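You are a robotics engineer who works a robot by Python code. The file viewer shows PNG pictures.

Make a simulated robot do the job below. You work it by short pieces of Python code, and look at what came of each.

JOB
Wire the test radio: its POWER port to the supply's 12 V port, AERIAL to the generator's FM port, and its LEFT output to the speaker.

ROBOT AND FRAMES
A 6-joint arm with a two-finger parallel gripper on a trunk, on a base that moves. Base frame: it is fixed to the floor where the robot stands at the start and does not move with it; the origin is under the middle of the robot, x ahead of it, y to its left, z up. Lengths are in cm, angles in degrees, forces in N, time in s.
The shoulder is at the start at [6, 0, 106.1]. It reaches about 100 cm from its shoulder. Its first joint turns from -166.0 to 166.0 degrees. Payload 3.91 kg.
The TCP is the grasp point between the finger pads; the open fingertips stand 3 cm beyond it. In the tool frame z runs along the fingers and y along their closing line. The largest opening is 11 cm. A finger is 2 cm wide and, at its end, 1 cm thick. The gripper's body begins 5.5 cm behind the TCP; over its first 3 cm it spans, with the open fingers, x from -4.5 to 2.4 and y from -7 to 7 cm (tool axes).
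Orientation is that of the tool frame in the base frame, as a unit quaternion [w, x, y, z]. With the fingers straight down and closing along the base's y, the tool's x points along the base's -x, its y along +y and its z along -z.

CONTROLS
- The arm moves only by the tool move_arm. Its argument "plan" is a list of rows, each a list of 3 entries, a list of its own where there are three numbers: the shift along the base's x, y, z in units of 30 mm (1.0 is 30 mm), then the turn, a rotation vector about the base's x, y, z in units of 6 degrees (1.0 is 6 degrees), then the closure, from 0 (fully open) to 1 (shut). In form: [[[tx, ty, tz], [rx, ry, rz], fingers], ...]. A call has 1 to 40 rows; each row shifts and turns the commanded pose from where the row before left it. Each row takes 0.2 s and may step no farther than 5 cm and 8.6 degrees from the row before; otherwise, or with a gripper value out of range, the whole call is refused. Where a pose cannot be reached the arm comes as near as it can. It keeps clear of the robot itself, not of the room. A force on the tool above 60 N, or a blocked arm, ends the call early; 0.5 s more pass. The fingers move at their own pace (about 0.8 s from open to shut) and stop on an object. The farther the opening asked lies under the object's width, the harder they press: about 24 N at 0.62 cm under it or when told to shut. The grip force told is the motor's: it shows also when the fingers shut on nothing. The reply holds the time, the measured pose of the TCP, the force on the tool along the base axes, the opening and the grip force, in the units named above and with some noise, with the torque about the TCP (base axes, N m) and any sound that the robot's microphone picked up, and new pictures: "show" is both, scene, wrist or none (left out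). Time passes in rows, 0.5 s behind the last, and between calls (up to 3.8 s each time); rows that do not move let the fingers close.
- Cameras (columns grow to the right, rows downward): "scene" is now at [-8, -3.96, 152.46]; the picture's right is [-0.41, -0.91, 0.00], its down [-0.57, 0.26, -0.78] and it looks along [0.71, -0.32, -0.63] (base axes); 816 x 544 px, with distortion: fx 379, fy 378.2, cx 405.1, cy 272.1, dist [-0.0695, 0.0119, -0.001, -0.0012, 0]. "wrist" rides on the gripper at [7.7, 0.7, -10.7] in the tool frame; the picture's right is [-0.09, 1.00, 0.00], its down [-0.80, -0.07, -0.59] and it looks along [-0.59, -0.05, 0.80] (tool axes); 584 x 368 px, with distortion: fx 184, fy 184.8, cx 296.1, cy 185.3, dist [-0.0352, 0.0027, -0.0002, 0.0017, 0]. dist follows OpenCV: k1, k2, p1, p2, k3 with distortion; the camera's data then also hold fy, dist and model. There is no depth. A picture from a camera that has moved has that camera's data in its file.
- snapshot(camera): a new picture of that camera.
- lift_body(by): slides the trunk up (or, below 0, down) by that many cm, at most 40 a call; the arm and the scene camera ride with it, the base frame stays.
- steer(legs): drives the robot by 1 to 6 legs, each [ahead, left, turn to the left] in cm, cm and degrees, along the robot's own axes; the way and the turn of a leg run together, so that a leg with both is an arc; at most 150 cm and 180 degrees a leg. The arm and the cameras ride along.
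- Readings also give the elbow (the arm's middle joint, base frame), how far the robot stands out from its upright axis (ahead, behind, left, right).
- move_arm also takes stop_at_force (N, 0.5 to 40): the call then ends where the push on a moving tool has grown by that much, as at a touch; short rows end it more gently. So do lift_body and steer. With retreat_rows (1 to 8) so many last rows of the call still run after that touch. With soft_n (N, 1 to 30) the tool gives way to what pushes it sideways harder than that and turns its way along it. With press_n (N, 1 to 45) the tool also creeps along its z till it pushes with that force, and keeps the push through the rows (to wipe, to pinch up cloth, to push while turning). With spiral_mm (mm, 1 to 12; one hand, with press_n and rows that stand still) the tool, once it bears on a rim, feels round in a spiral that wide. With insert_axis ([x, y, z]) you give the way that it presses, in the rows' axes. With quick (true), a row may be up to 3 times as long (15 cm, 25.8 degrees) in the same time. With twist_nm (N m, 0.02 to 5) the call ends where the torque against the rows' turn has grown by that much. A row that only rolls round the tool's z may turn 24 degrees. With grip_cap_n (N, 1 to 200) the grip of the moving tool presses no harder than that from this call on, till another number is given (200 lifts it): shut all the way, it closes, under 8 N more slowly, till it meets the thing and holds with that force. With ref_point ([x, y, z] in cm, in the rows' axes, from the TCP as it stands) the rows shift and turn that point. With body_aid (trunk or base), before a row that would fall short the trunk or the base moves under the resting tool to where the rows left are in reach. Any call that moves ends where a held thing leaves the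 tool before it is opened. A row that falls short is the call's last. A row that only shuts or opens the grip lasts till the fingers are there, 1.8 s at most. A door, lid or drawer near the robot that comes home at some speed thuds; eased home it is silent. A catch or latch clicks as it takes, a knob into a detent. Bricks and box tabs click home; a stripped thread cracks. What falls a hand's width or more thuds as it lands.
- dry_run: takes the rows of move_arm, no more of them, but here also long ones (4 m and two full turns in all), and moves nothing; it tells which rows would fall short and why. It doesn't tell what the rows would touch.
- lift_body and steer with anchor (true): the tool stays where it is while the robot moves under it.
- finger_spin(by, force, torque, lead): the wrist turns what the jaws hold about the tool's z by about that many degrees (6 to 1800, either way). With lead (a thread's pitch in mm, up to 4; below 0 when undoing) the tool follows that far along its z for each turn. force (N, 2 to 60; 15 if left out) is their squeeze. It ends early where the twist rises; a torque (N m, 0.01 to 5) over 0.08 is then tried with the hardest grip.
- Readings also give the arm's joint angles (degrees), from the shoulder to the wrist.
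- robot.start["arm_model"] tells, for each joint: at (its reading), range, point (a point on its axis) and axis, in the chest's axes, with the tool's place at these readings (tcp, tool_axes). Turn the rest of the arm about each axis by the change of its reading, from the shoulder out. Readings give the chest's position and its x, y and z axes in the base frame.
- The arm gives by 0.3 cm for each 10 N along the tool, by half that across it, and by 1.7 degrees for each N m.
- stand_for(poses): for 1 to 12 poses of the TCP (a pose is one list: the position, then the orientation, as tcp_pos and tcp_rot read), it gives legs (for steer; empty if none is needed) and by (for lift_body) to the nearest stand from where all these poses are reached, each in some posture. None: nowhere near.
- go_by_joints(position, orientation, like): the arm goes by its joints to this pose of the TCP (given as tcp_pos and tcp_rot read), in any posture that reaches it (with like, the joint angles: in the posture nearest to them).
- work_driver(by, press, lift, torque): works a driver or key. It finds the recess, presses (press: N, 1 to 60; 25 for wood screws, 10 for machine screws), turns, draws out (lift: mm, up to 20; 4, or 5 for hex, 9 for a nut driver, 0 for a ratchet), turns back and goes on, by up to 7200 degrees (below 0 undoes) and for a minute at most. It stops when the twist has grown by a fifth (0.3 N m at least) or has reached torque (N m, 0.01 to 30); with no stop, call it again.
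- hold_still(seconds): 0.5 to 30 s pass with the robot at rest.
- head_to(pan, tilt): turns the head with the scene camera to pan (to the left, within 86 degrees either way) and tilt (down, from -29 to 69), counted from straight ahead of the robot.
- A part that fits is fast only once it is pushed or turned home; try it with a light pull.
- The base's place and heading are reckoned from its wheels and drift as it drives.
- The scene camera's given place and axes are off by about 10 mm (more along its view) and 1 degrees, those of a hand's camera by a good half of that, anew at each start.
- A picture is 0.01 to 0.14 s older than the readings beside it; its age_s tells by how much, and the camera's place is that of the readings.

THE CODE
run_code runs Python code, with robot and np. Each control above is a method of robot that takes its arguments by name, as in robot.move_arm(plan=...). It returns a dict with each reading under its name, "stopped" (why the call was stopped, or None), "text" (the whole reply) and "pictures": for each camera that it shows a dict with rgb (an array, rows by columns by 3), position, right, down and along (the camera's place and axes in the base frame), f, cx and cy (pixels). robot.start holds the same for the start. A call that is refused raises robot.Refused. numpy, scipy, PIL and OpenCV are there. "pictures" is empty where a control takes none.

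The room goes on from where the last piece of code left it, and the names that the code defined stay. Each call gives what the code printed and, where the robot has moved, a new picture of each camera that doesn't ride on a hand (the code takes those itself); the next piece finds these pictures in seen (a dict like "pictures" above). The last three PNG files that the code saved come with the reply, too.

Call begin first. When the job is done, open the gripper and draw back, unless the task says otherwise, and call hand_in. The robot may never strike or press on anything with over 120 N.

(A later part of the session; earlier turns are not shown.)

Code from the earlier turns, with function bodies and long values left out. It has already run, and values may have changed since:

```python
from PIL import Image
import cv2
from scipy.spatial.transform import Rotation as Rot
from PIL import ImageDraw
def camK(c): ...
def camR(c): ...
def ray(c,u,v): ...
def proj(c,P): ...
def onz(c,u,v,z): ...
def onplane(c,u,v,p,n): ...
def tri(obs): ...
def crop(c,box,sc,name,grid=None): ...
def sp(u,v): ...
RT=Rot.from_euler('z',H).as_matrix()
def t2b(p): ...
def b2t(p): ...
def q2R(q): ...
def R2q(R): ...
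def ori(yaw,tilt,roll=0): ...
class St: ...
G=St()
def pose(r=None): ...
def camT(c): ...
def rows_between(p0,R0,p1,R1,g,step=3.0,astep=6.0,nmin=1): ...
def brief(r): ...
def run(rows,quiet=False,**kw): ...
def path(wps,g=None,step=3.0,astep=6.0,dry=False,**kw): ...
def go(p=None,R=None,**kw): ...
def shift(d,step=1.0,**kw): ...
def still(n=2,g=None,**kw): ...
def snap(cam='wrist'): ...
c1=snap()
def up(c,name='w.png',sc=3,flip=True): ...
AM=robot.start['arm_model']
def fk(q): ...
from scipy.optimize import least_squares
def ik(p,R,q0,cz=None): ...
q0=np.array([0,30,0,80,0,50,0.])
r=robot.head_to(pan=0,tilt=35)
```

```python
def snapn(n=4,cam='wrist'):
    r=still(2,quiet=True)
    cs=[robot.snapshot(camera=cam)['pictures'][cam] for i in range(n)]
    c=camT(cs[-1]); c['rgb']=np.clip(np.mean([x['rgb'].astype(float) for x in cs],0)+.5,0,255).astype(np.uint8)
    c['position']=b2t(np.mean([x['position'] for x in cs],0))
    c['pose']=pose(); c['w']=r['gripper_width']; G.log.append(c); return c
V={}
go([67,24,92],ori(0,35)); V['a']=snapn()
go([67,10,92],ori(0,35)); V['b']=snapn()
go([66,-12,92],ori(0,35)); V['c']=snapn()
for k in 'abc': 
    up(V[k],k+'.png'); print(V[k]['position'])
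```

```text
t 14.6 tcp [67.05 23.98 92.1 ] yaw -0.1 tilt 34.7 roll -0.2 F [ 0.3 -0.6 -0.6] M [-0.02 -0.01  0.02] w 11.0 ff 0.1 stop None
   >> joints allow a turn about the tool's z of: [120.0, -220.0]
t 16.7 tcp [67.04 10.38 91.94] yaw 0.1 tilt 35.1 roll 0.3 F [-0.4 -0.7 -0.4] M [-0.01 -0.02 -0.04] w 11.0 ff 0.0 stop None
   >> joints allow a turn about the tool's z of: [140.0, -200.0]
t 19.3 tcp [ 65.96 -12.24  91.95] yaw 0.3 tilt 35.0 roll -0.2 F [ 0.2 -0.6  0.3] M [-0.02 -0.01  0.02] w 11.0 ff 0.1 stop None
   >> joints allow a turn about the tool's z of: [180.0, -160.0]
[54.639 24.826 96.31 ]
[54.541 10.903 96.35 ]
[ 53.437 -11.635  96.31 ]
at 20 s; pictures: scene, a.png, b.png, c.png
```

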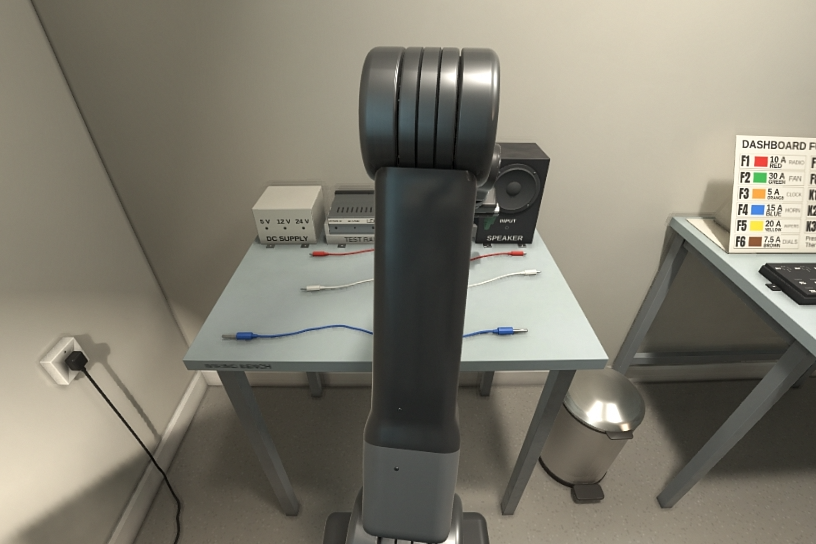

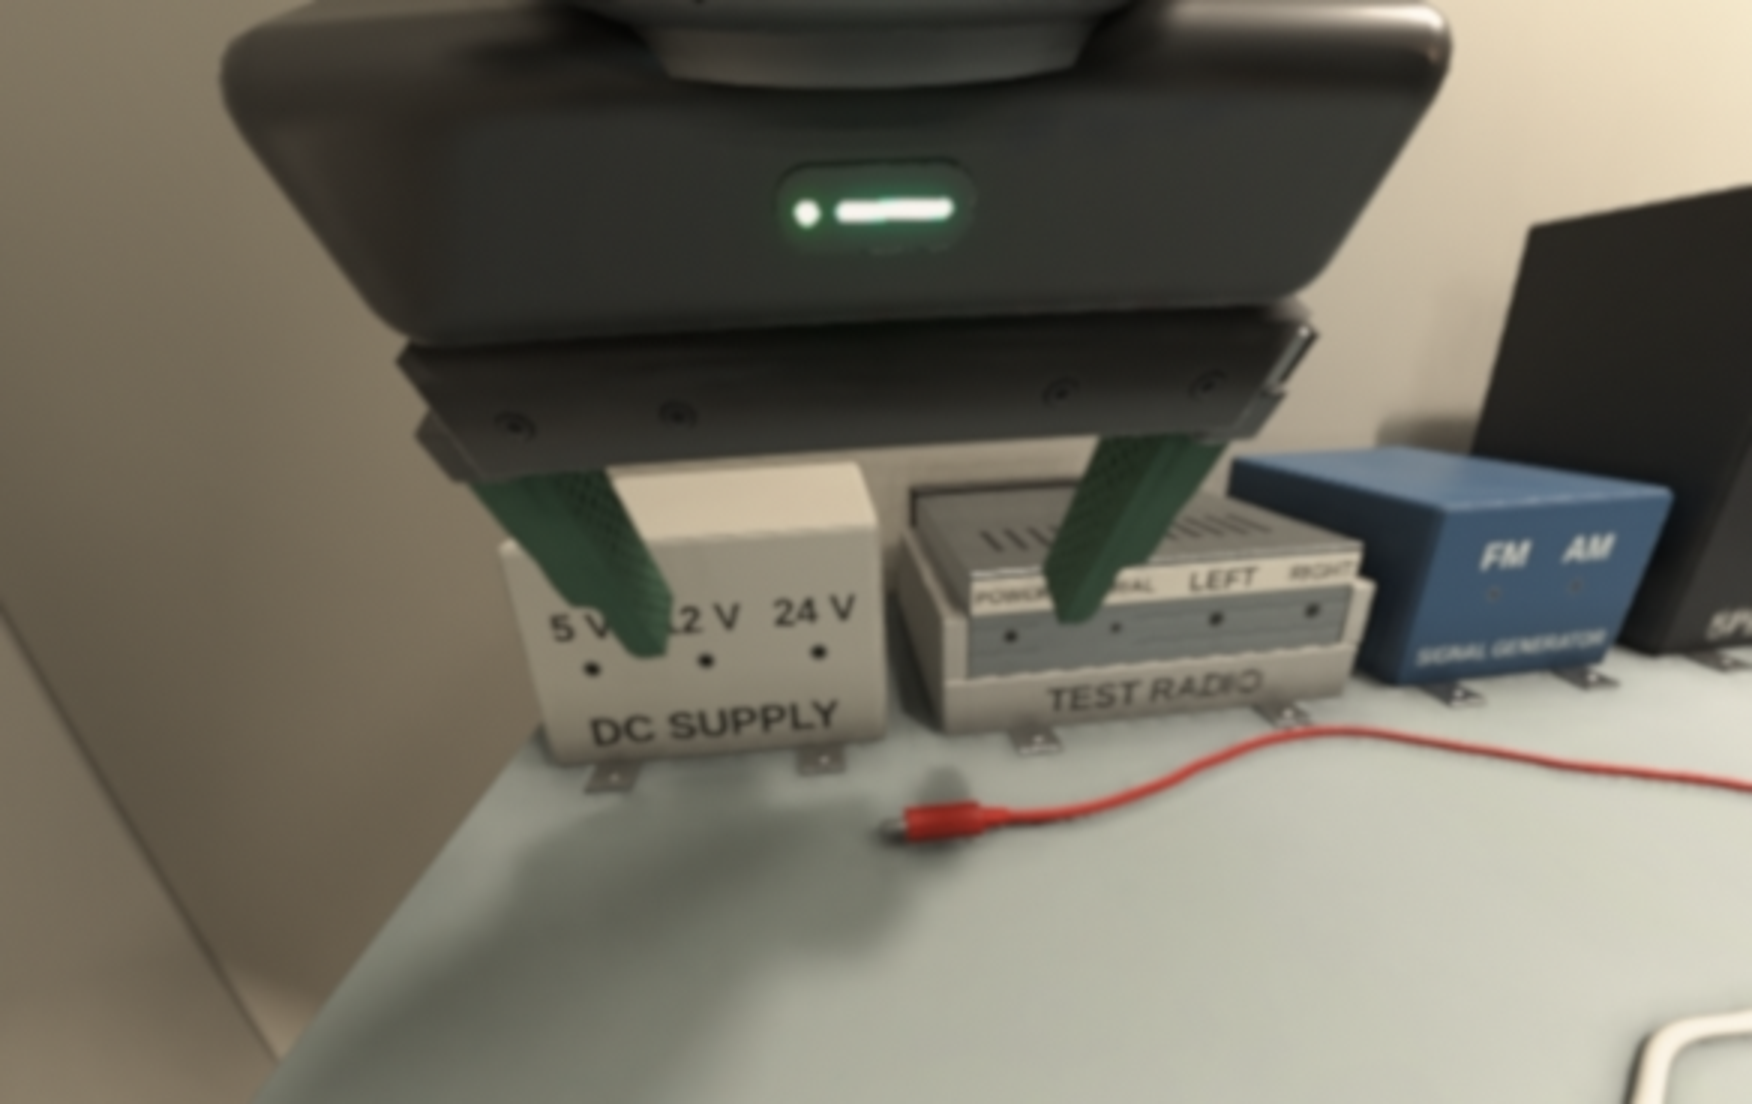

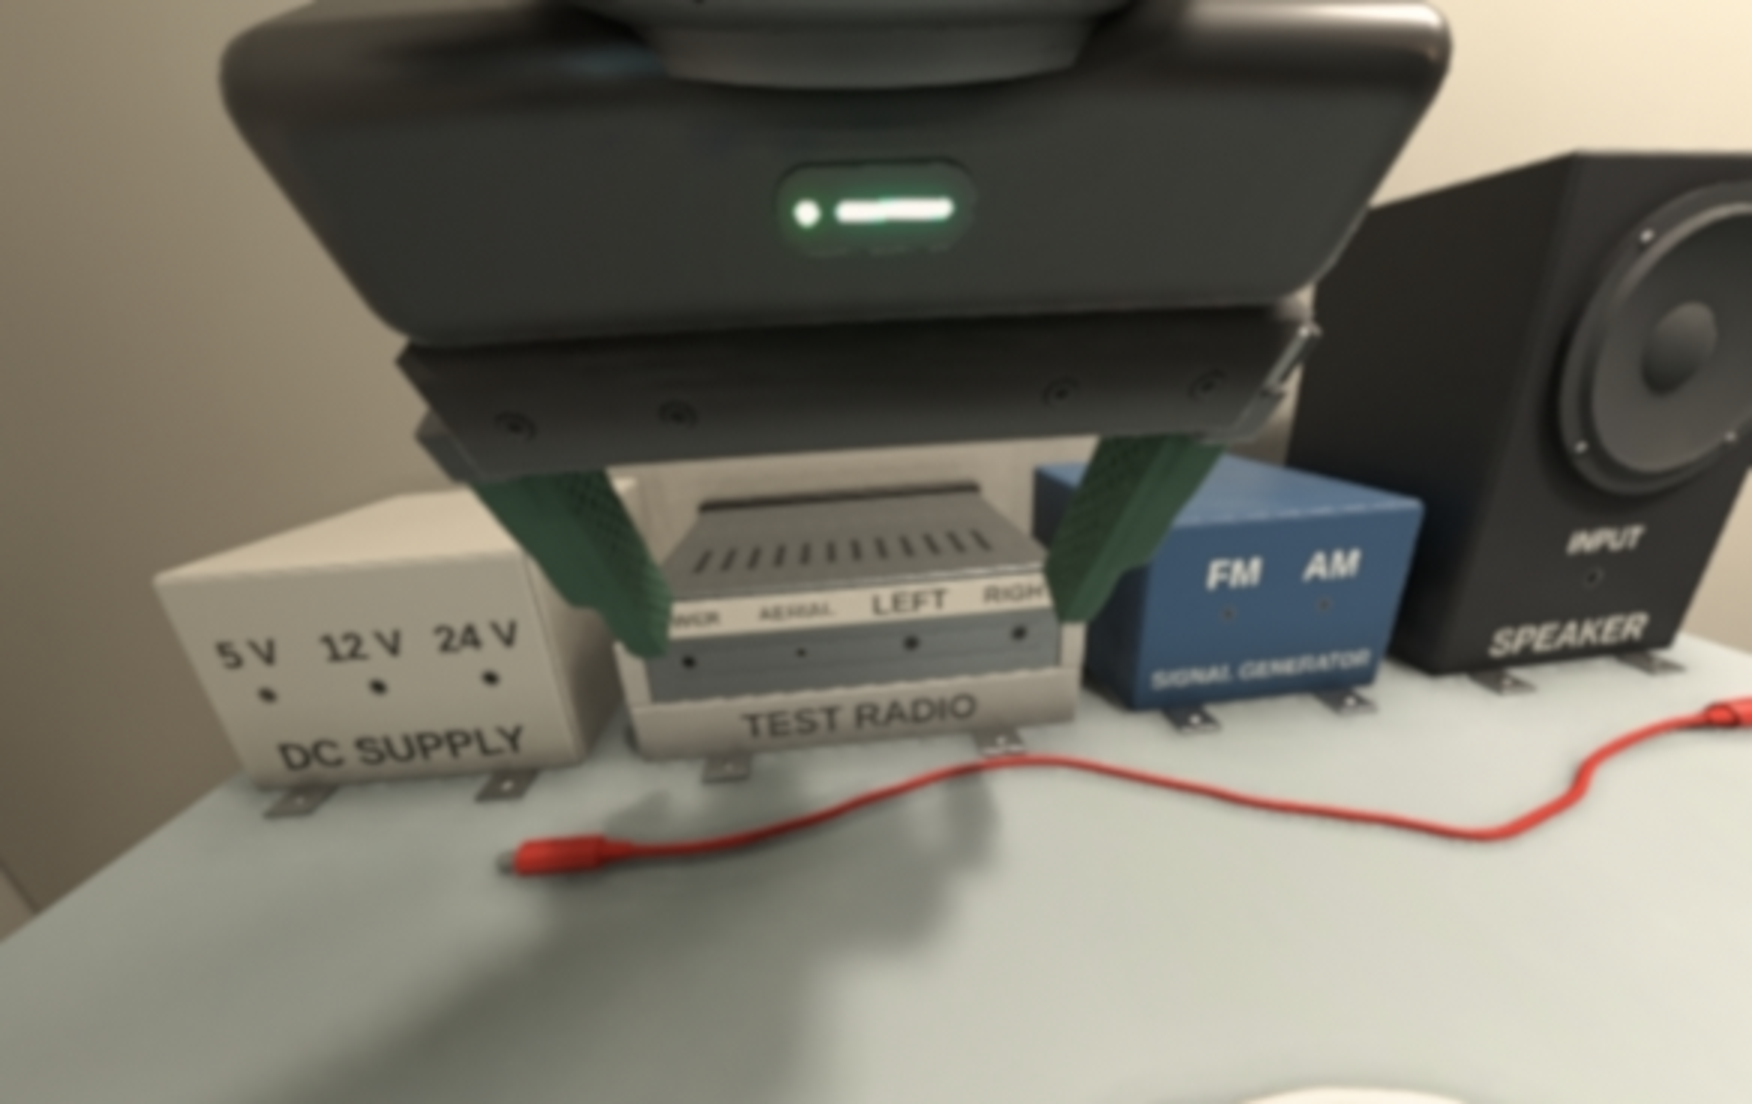

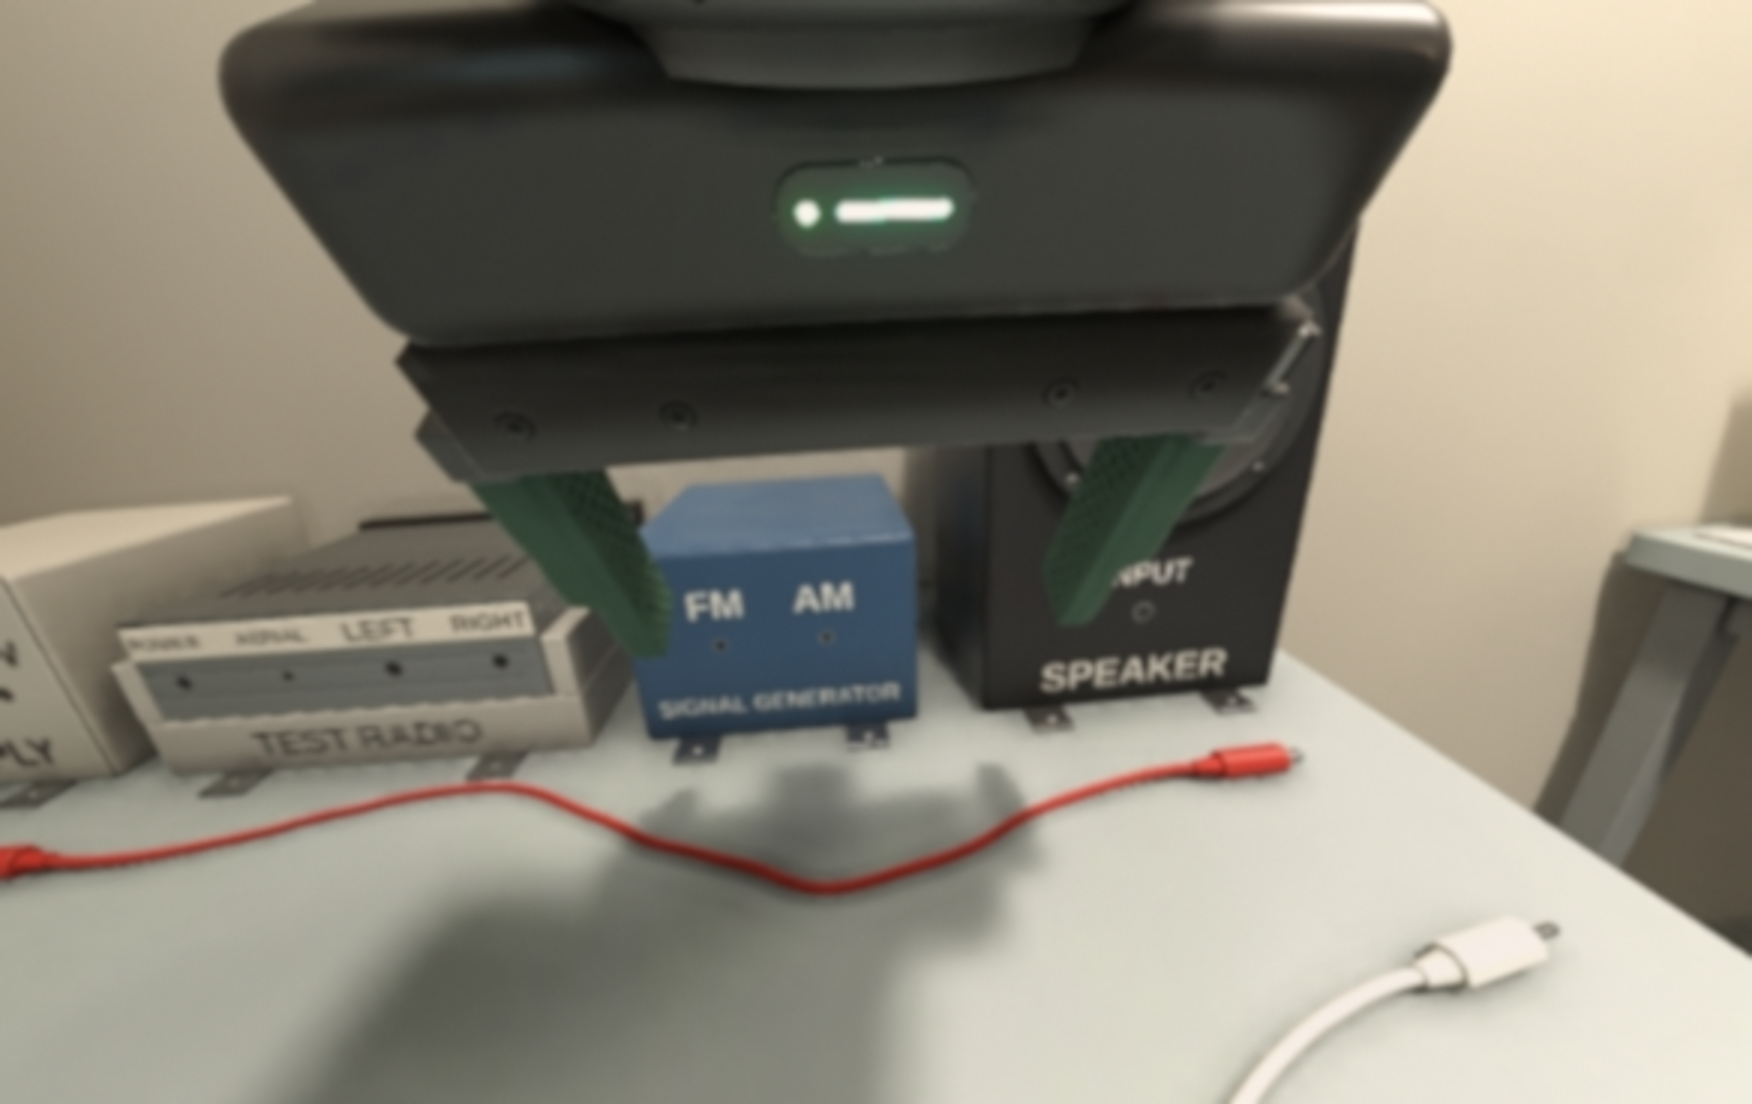

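```python
def fl(X,Y,sc=3): return 584-X/sc-.5,368-Y/sc-.5
def blob(c,u,v,rad=4,sign=-1):
    g=c['rgb'].astype(float).mean(2)
    for it in range(3):
        x0,y0=int(round(u)),int(round(v))
        yy,xx=np.mgrid[y0-rad-1:y0+rad+2,x0-rad-1:x0+rad+2]
        P=g[y0-rad-1:y0+rad+2,x0-rad-1:x0+rad+2]
        rr=np.hypot(xx-u,yy-v)
        ring=(rr>rad-.7)&(rr<rad+1)
        A=np.c_[np.ones(ring.sum()),xx[ring]-u,yy[ring]-v]; co=np.linalg.lstsq(A,P[ring],rcond=None)[0]
        D=sign*(P-(co[0]+co[1]*(xx-u)+co[2]*(yy-v))); D[rr>rad]=0
        w=np.clip(D-.3*D.max(),0,None)
        u,v=(w*xx).sum()/w.sum(),(w*yy).sum()/w.sum()
    return u,v
man={'a':{'5V':(592,668),'12V':(706,660),'24V':(819,652),'POW':(1010,636),'AER':(1116,627),'LEFT':(1216,619),'RIGHT':(1312,610),'FM':(1493,594),'AM':(1577,585)},
'b':{'5V':(267,694),'12V':(378,686),'24V':(490,678),'POW':(688,662),'AER':(801,652),'LEFT':(911,642),'RIGHT':(1019,633),'FM':(1229,613),'AM':(1324,604),'SPK':(1593,577)},
'c':{'POW':(184,682),'AER':(288,676),'LEFT':(394,668),'RIGHT':(501,661),'FM':(720,645),'AM':(826,637),'SPK':(1143,611)}}
PT={}
for n in man['b']:
    obs=[(V[k],*fl(*man[k][n])) for k in man if n in man[k]]
    P,e=tri(obs); PT[n]=P; print(n,P,e)
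```

```text
5V [75.411 35.063 84.869] [0.01, 0.01]
12V [75.412 30.362 84.858] [0.02, 0.02]
24V [75.361 25.643 84.863] [0.02, 0.02]
POW [75.501 17.408 84.76 ] [0.05, 0.08, 0.1]
AER [75.439 12.642 84.799] [0.06, 0.09, 0.13]
LEFT [75.438  7.942 84.82 ] [0.03, 0.1, 0.1]
RIGHT [75.402  3.232 84.841] [0.05, 0.08, 0.11]
FM [75.309 -6.328 84.912] [0.01, 0.09, 0.1]
AM [ 75.218 -10.951  84.989] [0.06, 0.08, 0.12]
SPK [ 75.175 -25.387  85.042] [0.08, 0.08]
at 20 s; pictures: none, as the robot has not moved
```

```python
views=[([66,8,93],ori(35,30)),([66,22,93],ori(40,35)),([64,22,96],ori(0,10)),([66,26,93],ori(-40,30)),([66,8,93],ori(-35,35)),([66,14,94],ori(0,40,25)),([66,20,94],ori(0,40,-25)),([68,19,90],ori(0,45)),([56,16,100],ori(0,25)),([68,0,90],ori(0,45))]
for i,(p,R) in enumerate(views):
    go(p,R,quiet=True); V['k%d'%i]=snapn(3); brief(G.last)
ims=[Image.fromarray(V['k%d'%i]['rgb']).rotate(180) for i in range(10)]
M=Image.new('RGB',(584*3,368*4))
for i,im in enumerate(ims): M.paste(im,(584*(i%3),368*(i//3)))
M.save('a.png')
```

```text
t 22.2 tcp [66.01  7.9  92.93] yaw 35.0 tilt 29.8 roll 0.2 F [-1.3  0.3 -0.6] M [-0.   -0.01  0.02] w 11.0 ff 0.1 stop None
   >> mean force: [-0.33, 0.12, 0.02]
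   >> joints allow a turn about the tool's z of: [200.0, -140.0]
t 24.2 tcp [65.9  21.92 93.01] yaw 39.7 tilt 35.4 roll -0.2 F [-0.3  0.1  0. ] M [ 0.    0.01 -0.02] w 11.0 ff 0.0 stop None
   >> mean force: [-0.01, 0.05, 0.08]
   >> joints allow a turn about the tool's z of: [190.0, -140.0]
t 26.8 tcp [64.16 22.18 96.  ] yaw 0.1 tilt 9.9 roll -0.1 F [-0.4 -0.   0. ] M [ 0.02 -0.01  0.  ] w 11.0 ff 0.0 stop None
   >> mean force: [0.32, 0.08, 0.27]
   >> joints allow a turn about the tool's z of: [140.0, -200.0]
t 30.0 tcp [66.06 25.9  92.98] yaw -39.9 tilt 30.3 roll 0.0 F [-0.1 -0.7  0.2] M [0.   0.   0.01] w 11.0 ff 0.0 stop None
   >> mean force: [-0.04, -0.14, -0.21]
   >> joints allow a turn about the tool's z of: [80.0, -250.0]
t 32.2 tcp [65.77  7.81 93.07] yaw -34.8 tilt 35.0 roll -0.0 F [0.4 1.1 0.7] M [0.   0.   0.04] w 11.0 ff 0.1 stop None
   >> mean force: [0.01, -0.14, 0.3]
   >> joints allow a turn about the tool's z of: [90.0, -240.0]
t 34.7 tcp [66.13 14.12 93.82] yaw 0.0 tilt 45.9 roll 25.1 F [ 0.1  0.  -0.8] M [0.04 0.01 0.02] w 11.0 ff 0.0 stop None
   >> mean force: [0.21, -0.39, 0.38]
   >> joints allow a turn about the tool's z of: [150.0, -190.0]
t 37.4 tcp [65.77 19.95 94.06] yaw 0.0 tilt 46.2 roll -25.1 F [-0.4 -0.1  0.6] M [-0.05 -0.01  0.01] w 11.0 ff 0.1 stop None
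   >> mean force: [-0.34, -0.15, 0.0]
   >> joints allow a turn about the tool's z of: [120.0, -220.0]
t 39.3 tcp [68.24 19.04 90.24] yaw -0.1 tilt 44.6 roll 0.0 F [-0.2  1.5  0.5] M [-0.01 -0.02  0.  ] w 11.0 ff 0.0 stop None
   >> mean force: [0.06, 0.25, -0.28]
   >> joints allow a turn about the tool's z of: [110.0, -230.0]
t 42.3 tcp [55.95 16.13 99.86] yaw 0.1 tilt 25.4 roll 0.2 F [0.  0.1 0.1] M [-0.03  0.01  0.  ] w 11.0 ff 0.2 stop None
   >> mean force: [-0.07, 0.11, -0.19]
   >> joints allow a turn about the tool's z of: [130.0, -200.0]
t 45.0 tcp [67.81 -0.   89.79] yaw 0.2 tilt 44.9 roll -0.0 F [-0.5 -0.  -0.2] M [ 0.   -0.02 -0.02] w 11.0 ff 0.2 stop None
   >> mean force: [-0.02, -0.45, 0.1]
   >> joints allow a turn about the tool's z of: [150.0, -190.0]
at 45 s; pictures: scene, a.png
```

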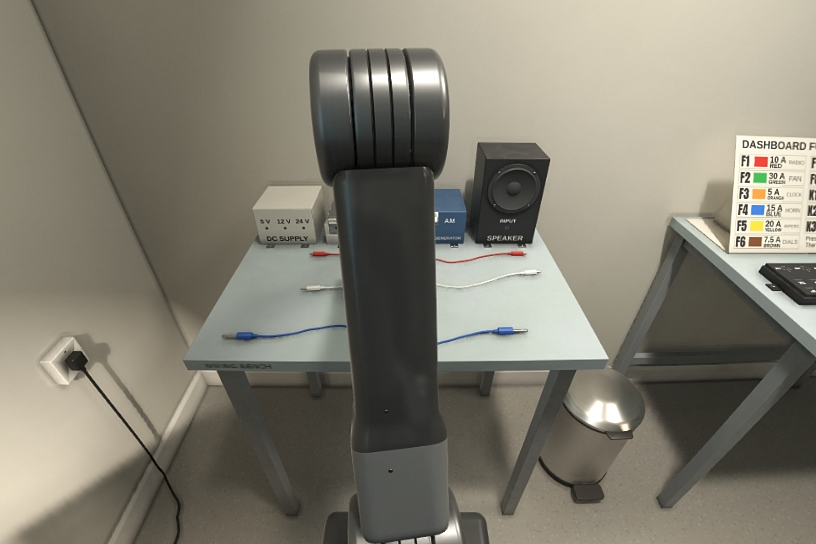

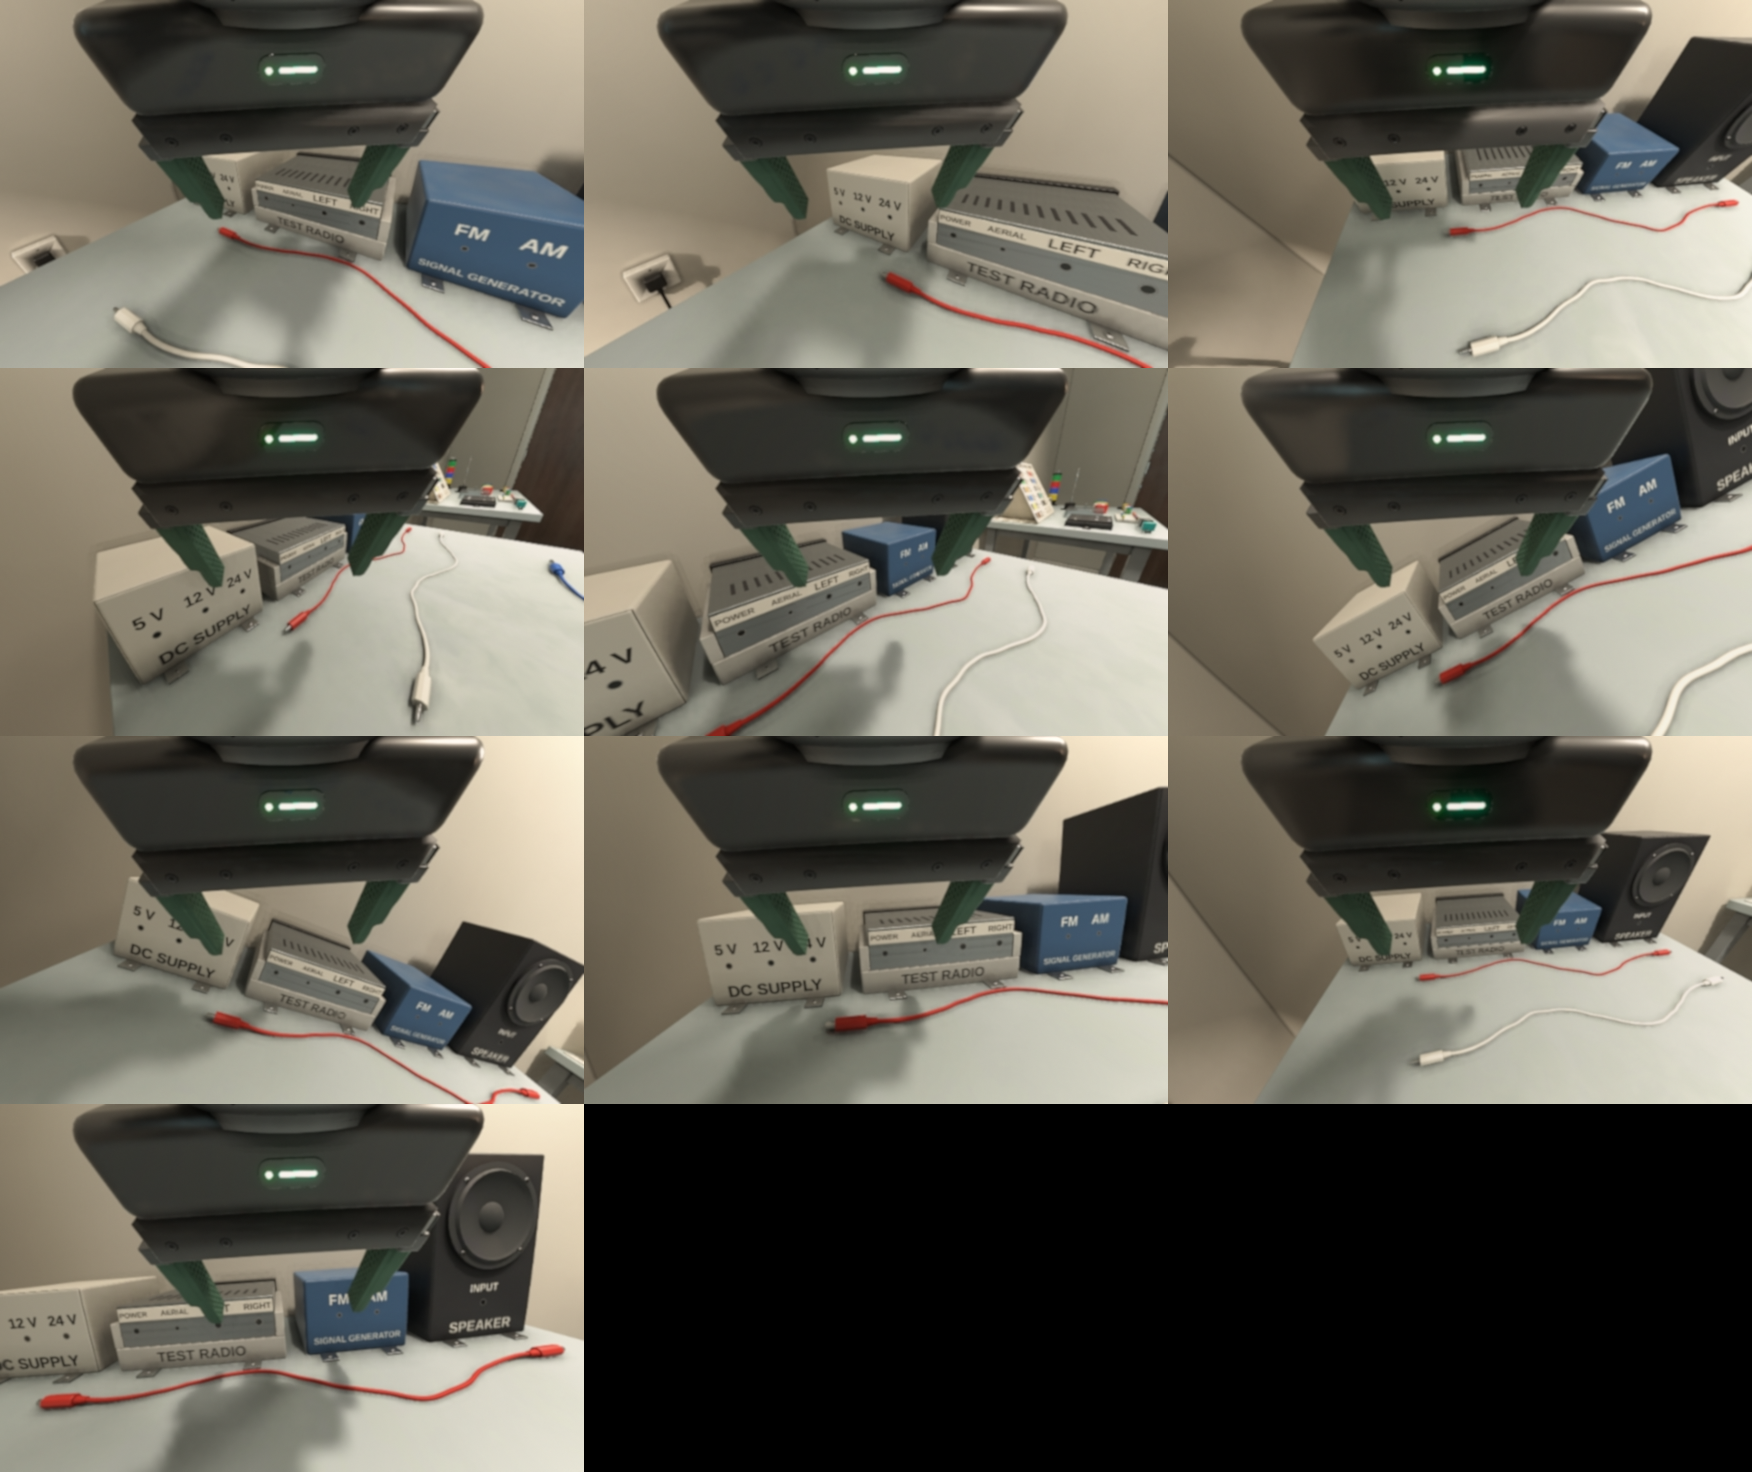

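```python
vis={'a':['5V','12V','24V','POW','AER','LEFT','RIGHT','FM','AM'],'b':['5V','12V','24V','POW','AER','LEFT','RIGHT','FM','AM','SPK'],'c':['POW','AER','LEFT','RIGHT','FM','AM','SPK'],
'k0':['24V','POW','AER','LEFT','RIGHT','FM','AM'],'k1':['5V','12V','24V','POW','AER','LEFT','RIGHT'],'k2':['12V','24V','POW','LEFT'],'k3':['5V','12V','24V','POW','LEFT'],
'k4':['24V','POW','AER','LEFT','RIGHT'],'k5':['5V','12V','24V','POW','AER','FM','AM'],'k6':['5V','12V','POW','AER','LEFT','RIGHT'],'k7':['5V','12V','24V','POW','AER','LEFT','RIGHT','FM','AM'],'k8':['24V','POW','LEFT'],'k9':['12V','24V','POW','AER','RIGHT','FM','SPK']}
OBS=[]
tiles=[]
for k,ns in vis.items():
    c=V[k]
    for n in ns:
        u,v=proj(c,PT[n])
        dep=(PT[n]-c['position'])@c['along']
        rad=int(np.clip(round(.4*184/dep+1),3,8))
        g=cv2.GaussianBlur(c['rgb'].astype(float).mean(2),(0,0),1.0)
        x0,y0=int(round(u)),int(round(v)); 
        if k in man and n in man[k]: u0,v0=fl(*man[k][n])
        else:
            P=g[y0-3:y0+4,x0-3:x0+4]; j,i=np.unravel_index(P.argmin(),P.shape); u0,v0=x0-3+i,y0-3+j
        if n=='SPK' and k in man: ub,vb=u0,v0
        else: ub,vb=blob(c,u0,v0,rad)
        OBS.append((k,n,ub,vb))
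        t=crop(c,(x0-10,y0-10,x0+10,y0+10),6,None); d=ImageDraw.Draw(t)
        X,Y=(ub-(x0-10)+.5)*6,(vb-(y0-10)+.5)*6; d.ellipse([X-2,Y-2,X+2,Y+2],fill=(255,0,0)); d.text((2,2),k+' '+n,fill=(255,255,0)); tiles.append(t)
M=Image.new('RGB',(120*12,120*((len(tiles)+11)//12)))
for i,t in enumerate(tiles): M.paste(t,(120*(i%12),120*(i//12)))
M.save('a.png')
names=list(PT)
def corr(c,x):
    d=dict(c); R=camR(c); R2=R@Rot.from_rotvec(x[3:6],degrees=True).as_matrix()
    d['position']=c['position']+R@x[:3]; d['right'],d['down'],d['along']=R2.T; return d
def res(x):
    cs={k:corr(V[k],x) for k in vis}; P=dict(zip(names,x[6:].reshape(-1,3)))
    return np.concatenate([proj(cs[k],P[n])-[u,v] for k,n,u,v in OBS])
x0=np.r_[np.zeros(6),np.concatenate([PT[n] for n in names])]
so=least_squares(res,x0,loss='soft_l1',f_scale=.4)
print(so.x[:6],np.sqrt(np.mean(res(so.x)**2)))
print(np.sqrt(np.diag(np.linalg.inv(so.jac.T@so.jac)))[:9]*.3)
for n,p in zip(names,so.x[6:].reshape(-1,3)): print(n,p)
e=res(so.x).reshape(-1,2)
for k in vis: print(k,np.mean([e[i] for i,o in enumerate(OBS) if o[0]==k],0),np.std([e[i] for i,o in enumerate(OBS) if o[0]==k],0))
```

```text
[-0.059 -0.037 -0.577 -0.151  0.278  0.24 ] 0.832229024005217
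[0.03  0.061 0.02  0.093 0.056 0.034 0.044 0.032 0.053]
5V [74.792 35.145 85.047]
12V [74.85  30.465 85.027]
24V [74.822 25.77  85.037]
POW [74.86  17.505 85.001]
AER [74.869 12.798 85.003]
LEFT [74.882  8.096 84.992]
RIGHT [74.856  3.382 85.007]
FM [74.847 -6.196 84.977]
AM [ 74.872 -10.881  85.008]
SPK [ 74.892 -25.423  85.002]
a [ 0.115 -0.054] [0.106 0.18 ]
b [ 0.027 -0.686] [0.223 0.144]
c [0.031 0.111] [0.068 0.086]
k0 [-0.157  0.537] [0.09  0.141]
k1 [ 0.037 -0.672] [0.126 0.05 ]
k2 [-1.358 -0.862] [1.77  2.569]
k3 [0.305 0.275] [0.068 0.047]
k4 [-0.339  0.026] [0.199 0.295]
k5 [-0.217 -0.332] [0.156 0.215]
k6 [-0.779  0.453] [0.594 0.077]
k7 [0.481 0.394] [0.539 2.041]
k8 [ 0.777 -0.181] [0.019 0.056]
k9 [ 0.1   -0.167] [0.362 0.298]
at 45 s; pictures: a.png
```

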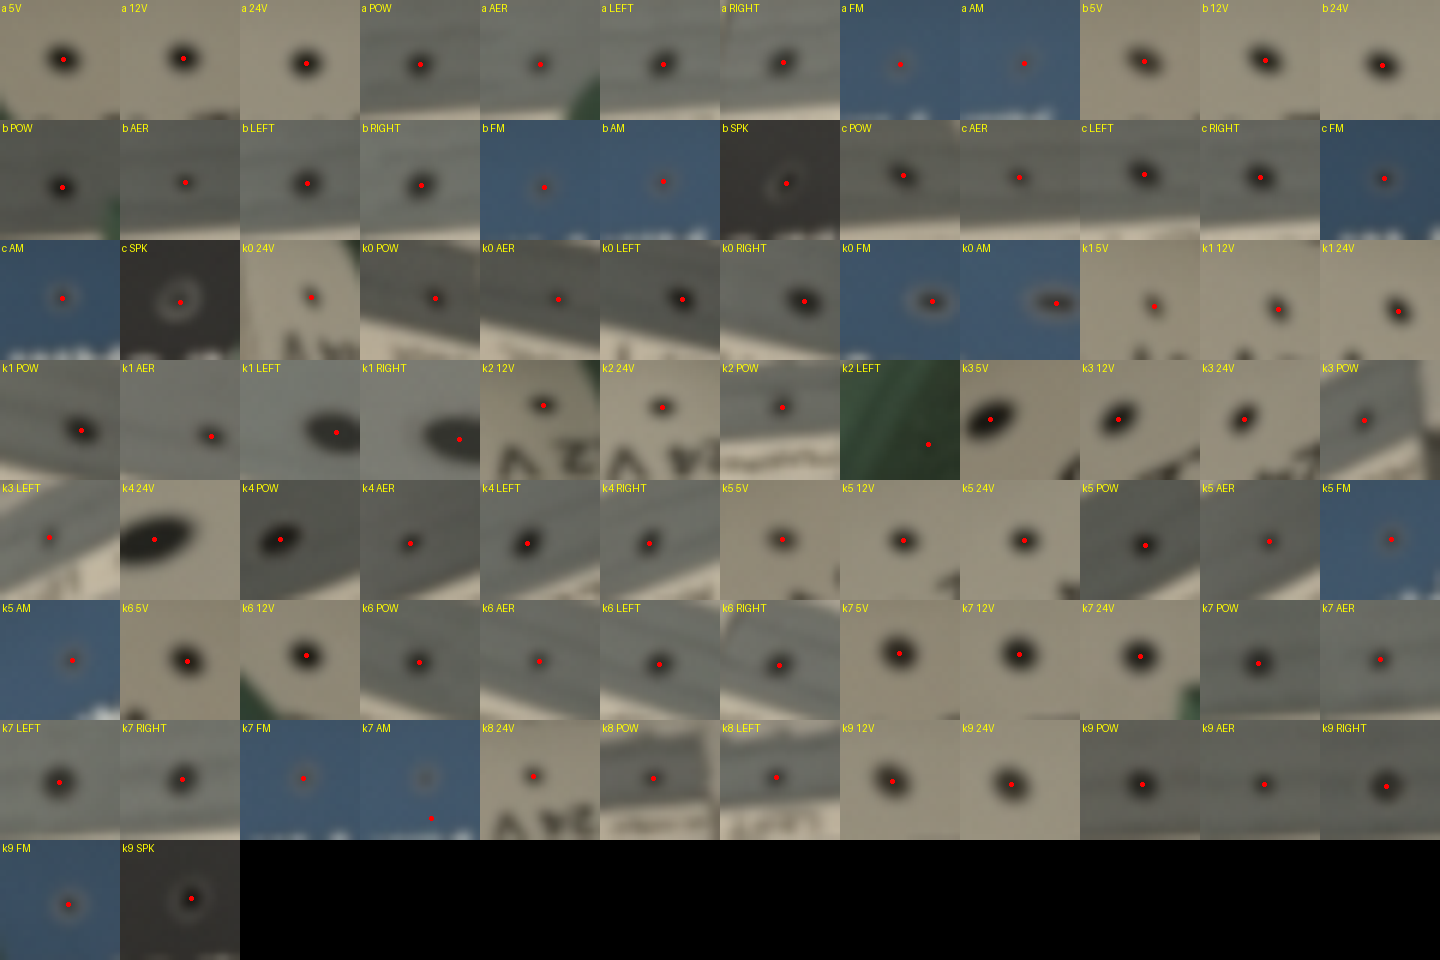

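```python
OBS=[o for o in OBS if (o[0],o[1]) not in [('k2','LEFT'),('k7','AM'),('k1','RIGHT'),('k4','24V')]]
ks=list(vis)
def res2(x):
    np_=6+3*len(names); dv=x[np_:].reshape(-1,6)
    cs={k:corr(corr(V[k],x),dv[i]) for i,k in enumerate(ks)}; P=dict(zip(names,x[6:np_].reshape(-1,3)))
    return np.r_[np.concatenate([proj(cs[k],P[n])-[u,v] for k,n,u,v in OBS])/.12,(dv/np.array([.04]*3+[.1]*3)).ravel()]
so2=least_squares(res2,np.r_[so.x,np.zeros(6*len(ks))],loss='soft_l1',f_scale=2)
sd=np.sqrt(np.diag(np.linalg.inv(so2.jac.T@so2.jac)))
print(so2.x[:6],sd[:9]); print(np.sqrt(np.mean(res2(so2.x)[:2*len(OBS)]**2))*.12)
PT=dict(zip(names,so2.x[6:36].reshape(-1,3)))
for n in names: print(n,PT[n])
print(so2.x[36:].reshape(-1,6))
HE=so2.x[:6].copy()
for i in range(4):
    r=still(1,quiet=True); c=camT(robot.snapshot(camera='wrist')['pictures']['wrist']); p,R=pose()
    print(p,r['tcp_rot'],c['position'],c['along'],R.T@(c['position']-p))
```

```text
[-0.051  0.028 -0.608 -0.075  0.288  0.182] [0.048 0.074 0.056 0.088 0.105 0.095 0.071 0.048 0.094]
0.04778991231561862
5V [74.77  35.178 85.065]
12V [74.794 30.476 85.053]
24V [74.813 25.772 85.048]
POW [74.826 17.506 85.045]
AER [74.828 12.798 85.042]
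LEFT [74.846  8.095 85.04 ]
RIGHT [74.85   3.395 85.043]
FM [74.864 -6.199 85.032]
AM [ 74.864 -10.882  85.043]
SPK [ 74.885 -25.433  85.054]
[[-0.009 -0.017 -0.004  0.048  0.05  -0.074]
 [ 0.013 -0.055  0.038  0.107 -0.013 -0.037]
 [-0.012  0.011  0.002 -0.024  0.009  0.057]
 [-0.013  0.02   0.023 -0.089 -0.023  0.023]
 [ 0.001 -0.042 -0.018  0.14   0.068 -0.013]
 [-0.023  0.026 -0.004 -0.083 -0.074  0.024]
 [ 0.005  0.006 -0.024 -0.06   0.03  -0.061]
 [-0.013 -0.01   0.039  0.05  -0.069  0.057]
 [-0.003 -0.018 -0.031  0.07  -0.02  -0.028]
 [-0.026  0.01   0.108 -0.046 -0.162  0.073]
 [ 0.062  0.078 -0.054 -0.14   0.046  0.005]
 [ 0.034 -0.009  0.006  0.035  0.152  0.053]
 [-0.003  0.009 -0.049 -0.007 -0.002 -0.081]]
[67.805 -0.002 89.79 ] [0.371, 0.215, 0.899, -0.089] [54.743  0.784 92.01 ] [ 0.987 -0.051 -0.151] [  7.691   0.828 -10.785]
[67.805 -0.002 89.8  ] [0.371, 0.215, 0.899, -0.089] [54.743  0.784 92.01 ] [ 0.987 -0.051 -0.151] [  7.698   0.828 -10.778]
[67.8    0.007 89.8  ] [0.371, 0.215, 0.899, -0.089] [54.743  0.784 92.01 ] [ 0.987 -0.051 -0.151] [  7.695   0.819 -10.775]
[67.8    0.007 89.8  ] [0.371, 0.215, 0.899, -0.089] [54.743  0.784 92.01 ] [ 0.987 -0.051 -0.151] [  7.695   0.819 -10.775]
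at 46 s; pictures: scene
```

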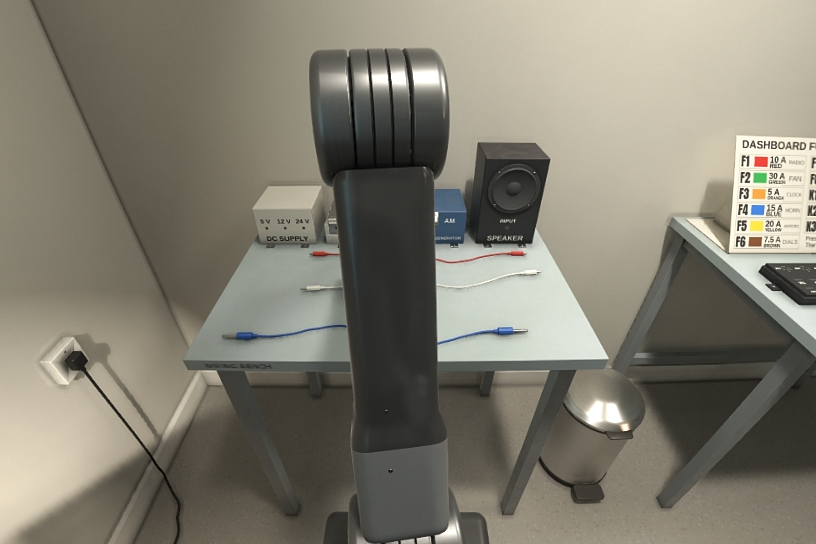

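```python
for k in ks:
    c=V[k]; p,R=c['pose']; print(k,R.T@(c['position']-p),R.T@c['along'],R.T@c['right'])
# fit with TCP pose instead
Rc0=np.mean([V[k]['pose'][1].T@camR(V[k]) for k in ks],0); Rc0=Rot.from_matrix(Rc0).as_matrix(); tc0=np.mean([V[k]['pose'][1].T@(V[k]['position']-V[k]['pose'][0]) for k in ks],0)
def fromtcp(c):
    d=dict(c); p,R=c['pose']; d['position']=p+R@tc0; d['right'],d['down'],d['along']=(R@Rc0).T; return d
V2={k:fromtcp(V[k]) for k in ks}
for VV in (V,V2):
    def res(x):
        cs={k:corr(VV[k],x) for k in vis}; P=dict(zip(names,x[6:].reshape(-1,3)))
        return np.concatenate([proj(cs[k],P[n])-[u,v] for k,n,u,v in OBS])
    s3=least_squares(res,so.x); print(s3.x[:9],np.sqrt(np.mean(s3.fun**2)))
```

```text
a [  7.711   0.823 -10.603] [-0.593 -0.053  0.804] [-0.089  0.996  0.   ]
b [  7.7     0.587 -10.75 ] [-0.594 -0.05   0.803] [-0.087  0.996 -0.001]
c [  7.773   0.636 -10.731] [-0.592 -0.051  0.804] [-0.087  0.996 -0.001]
k0 [  7.882   0.744 -10.643] [-0.594 -0.051  0.803] [-0.086  0.996 -0.001]
k1 [  7.504   0.66  -10.697] [-0.593 -0.053  0.803] [-0.089  0.996  0.   ]
k2 [  7.79    0.746 -10.624] [-0.593 -0.051  0.803] [-0.088  0.996 -0.002]
k3 [  7.841   0.609 -10.577] [-0.593 -0.051  0.804] [-0.089  0.996 -0.003]
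k4 [  7.777   0.85  -10.632] [-0.592 -0.052  0.804] [-0.086  0.996  0.001]
k5 [  7.665   0.757 -10.757] [-0.592 -0.052  0.805] [-0.089  0.996 -0.001]
k6 [  7.689   0.827 -10.807] [-0.592 -0.051  0.804] [-0.087  0.996 -0.001]
k7 [  7.944   0.738 -10.536] [-0.593 -0.053  0.803] [-0.088  0.996  0.001]
k8 [  7.746   0.804 -10.711] [-0.592 -0.055  0.804] [-0.09   0.996  0.001]
k9 [  7.698   0.828 -10.778] [-0.593 -0.054  0.803] [-0.089  0.996  0.   ]
[-0.073 -0.052 -0.576 -0.089  0.273  0.187 74.81  35.167 84.967] 0.4773127050175253
[-0.29   0.016 -0.592 -0.136  0.457  0.26  74.791 35.05  85.091] 0.4934158396484868
at 46 s; pictures: none, as the robot has not moved
```

```python
def cal(c): return corr(c,HE)
C={k:cal(V[k]) for k in V}
def T3(d):
    P,e=tri([(C[k],*fl(*p)) for k,p in d.items()]); return P.round(2),e
print('supply top front L',T3({'a':(501,545),'b':(156,580)}))
print('gen top front R',T3({'a':(1672,492),'b':(1422,503),'c':(915,538)}))
print('radio top front R',T3({'a':(1361,545),'c':(527,602)}))
print('screw1',T3({'a':(824,759),'b':(506,785)}),'screw2',T3({'a':(1461,693),'b':(1196,719),'c':(698,750)}))
print('spk top L',T3({'b':(1580,153),'a':(1752,186)}))
# top-down rectified maps
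def ortho(c,z,u0,u1,v0,v1,ppc=12):
    us=np.arange(u1,u0,-1/ppc); vs=np.arange(v1,v0,-1/ppc)
    UU,VV=np.meshgrid(us,vs,indexing='ij'); P=np.c_[UU.ravel(),VV.ravel(),np.full(UU.size,z)]
    q=(P-c['position'])@camR(c); x=q[:,0]/q[:,2]; y=q[:,1]/q[:,2]; k1,k2,p1,p2,k3=c['dist']; r2=x*x+y*y; f=1+k1*r2+k2*r2*r2
    X=(x*f+2*p1*x*y+p2*(r2+2*x*x))*c['f']+c['cx']; Y=(y*f+p1*(r2+2*y*y)+2*p2*x*y)*c['fy']+c['cy']
    X[q[:,2]<.5]=-10
    im=Image.fromarray(cv2.remap(c['rgb'],X.reshape(UU.shape).astype(np.float32),Y.reshape(UU.shape).astype(np.float32),cv2.INTER_CUBIC))
    d=ImageDraw.Draw(im); st=5 if ppc<30 else 1
    for u in range(int(np.ceil(u0/st))*st,int(u1)+1,st):
        d.text((2,(u1-u)*ppc-5),str(u),fill=(255,0,255))
        for v in range(int(np.ceil(v0/st))*st,int(v1)+1,st):
            X_,Y_=(v1-v)*ppc,(u1-u)*ppc; d.line([X_-2,Y_,X_+2,Y_],fill=(255,0,255)); d.line([X_,Y_-2,X_,Y_+2],fill=(255,0,255))
    for v in range(int(np.ceil(v0/st))*st,int(v1)+1,st): d.text(((v1-v)*ppc-5,2),str(v),fill=(255,0,255))
    return im
ortho(C['k8'],80.5,45,80,-40,42,18).save('a.png')
ims=[ortho(C[k],80.55,66,74,14,27,50) for k in ('a','k3','k7','k1')]
def tile(ims,nc,name):
    w=max(i.width for i in ims);h=max(i.height for i in ims)
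    M=Image.new('RGB',(w*nc,h*((len(ims)+nc-1)//nc)))
    for i,t in enumerate(ims): M.paste(t,(w*(i%nc),h*(i//nc)))
    M.save(name)
tile(ims,2,'b.png')
```

```text
supply top front L (array([74.84, 37.53, 90.61]), [0.07, 0.07])
gen top front R (array([ 75.05, -14.93,  89.4 ]), [0.02, 0.12, 0.14])
radio top front R (array([74.89,  1.58, 87.86]), [0.17, 0.17])
screw1 (array([73.85, 25.88, 80.47]), [0.03, 0.03]) screw2 (array([73.85, -4.73, 80.44]), [0.02, 0.06, 0.06])
spk top L (array([ 85.48, -32.36, 105.47]), [0.54, 0.54])
at 46 s; pictures: a.png, b.png
```

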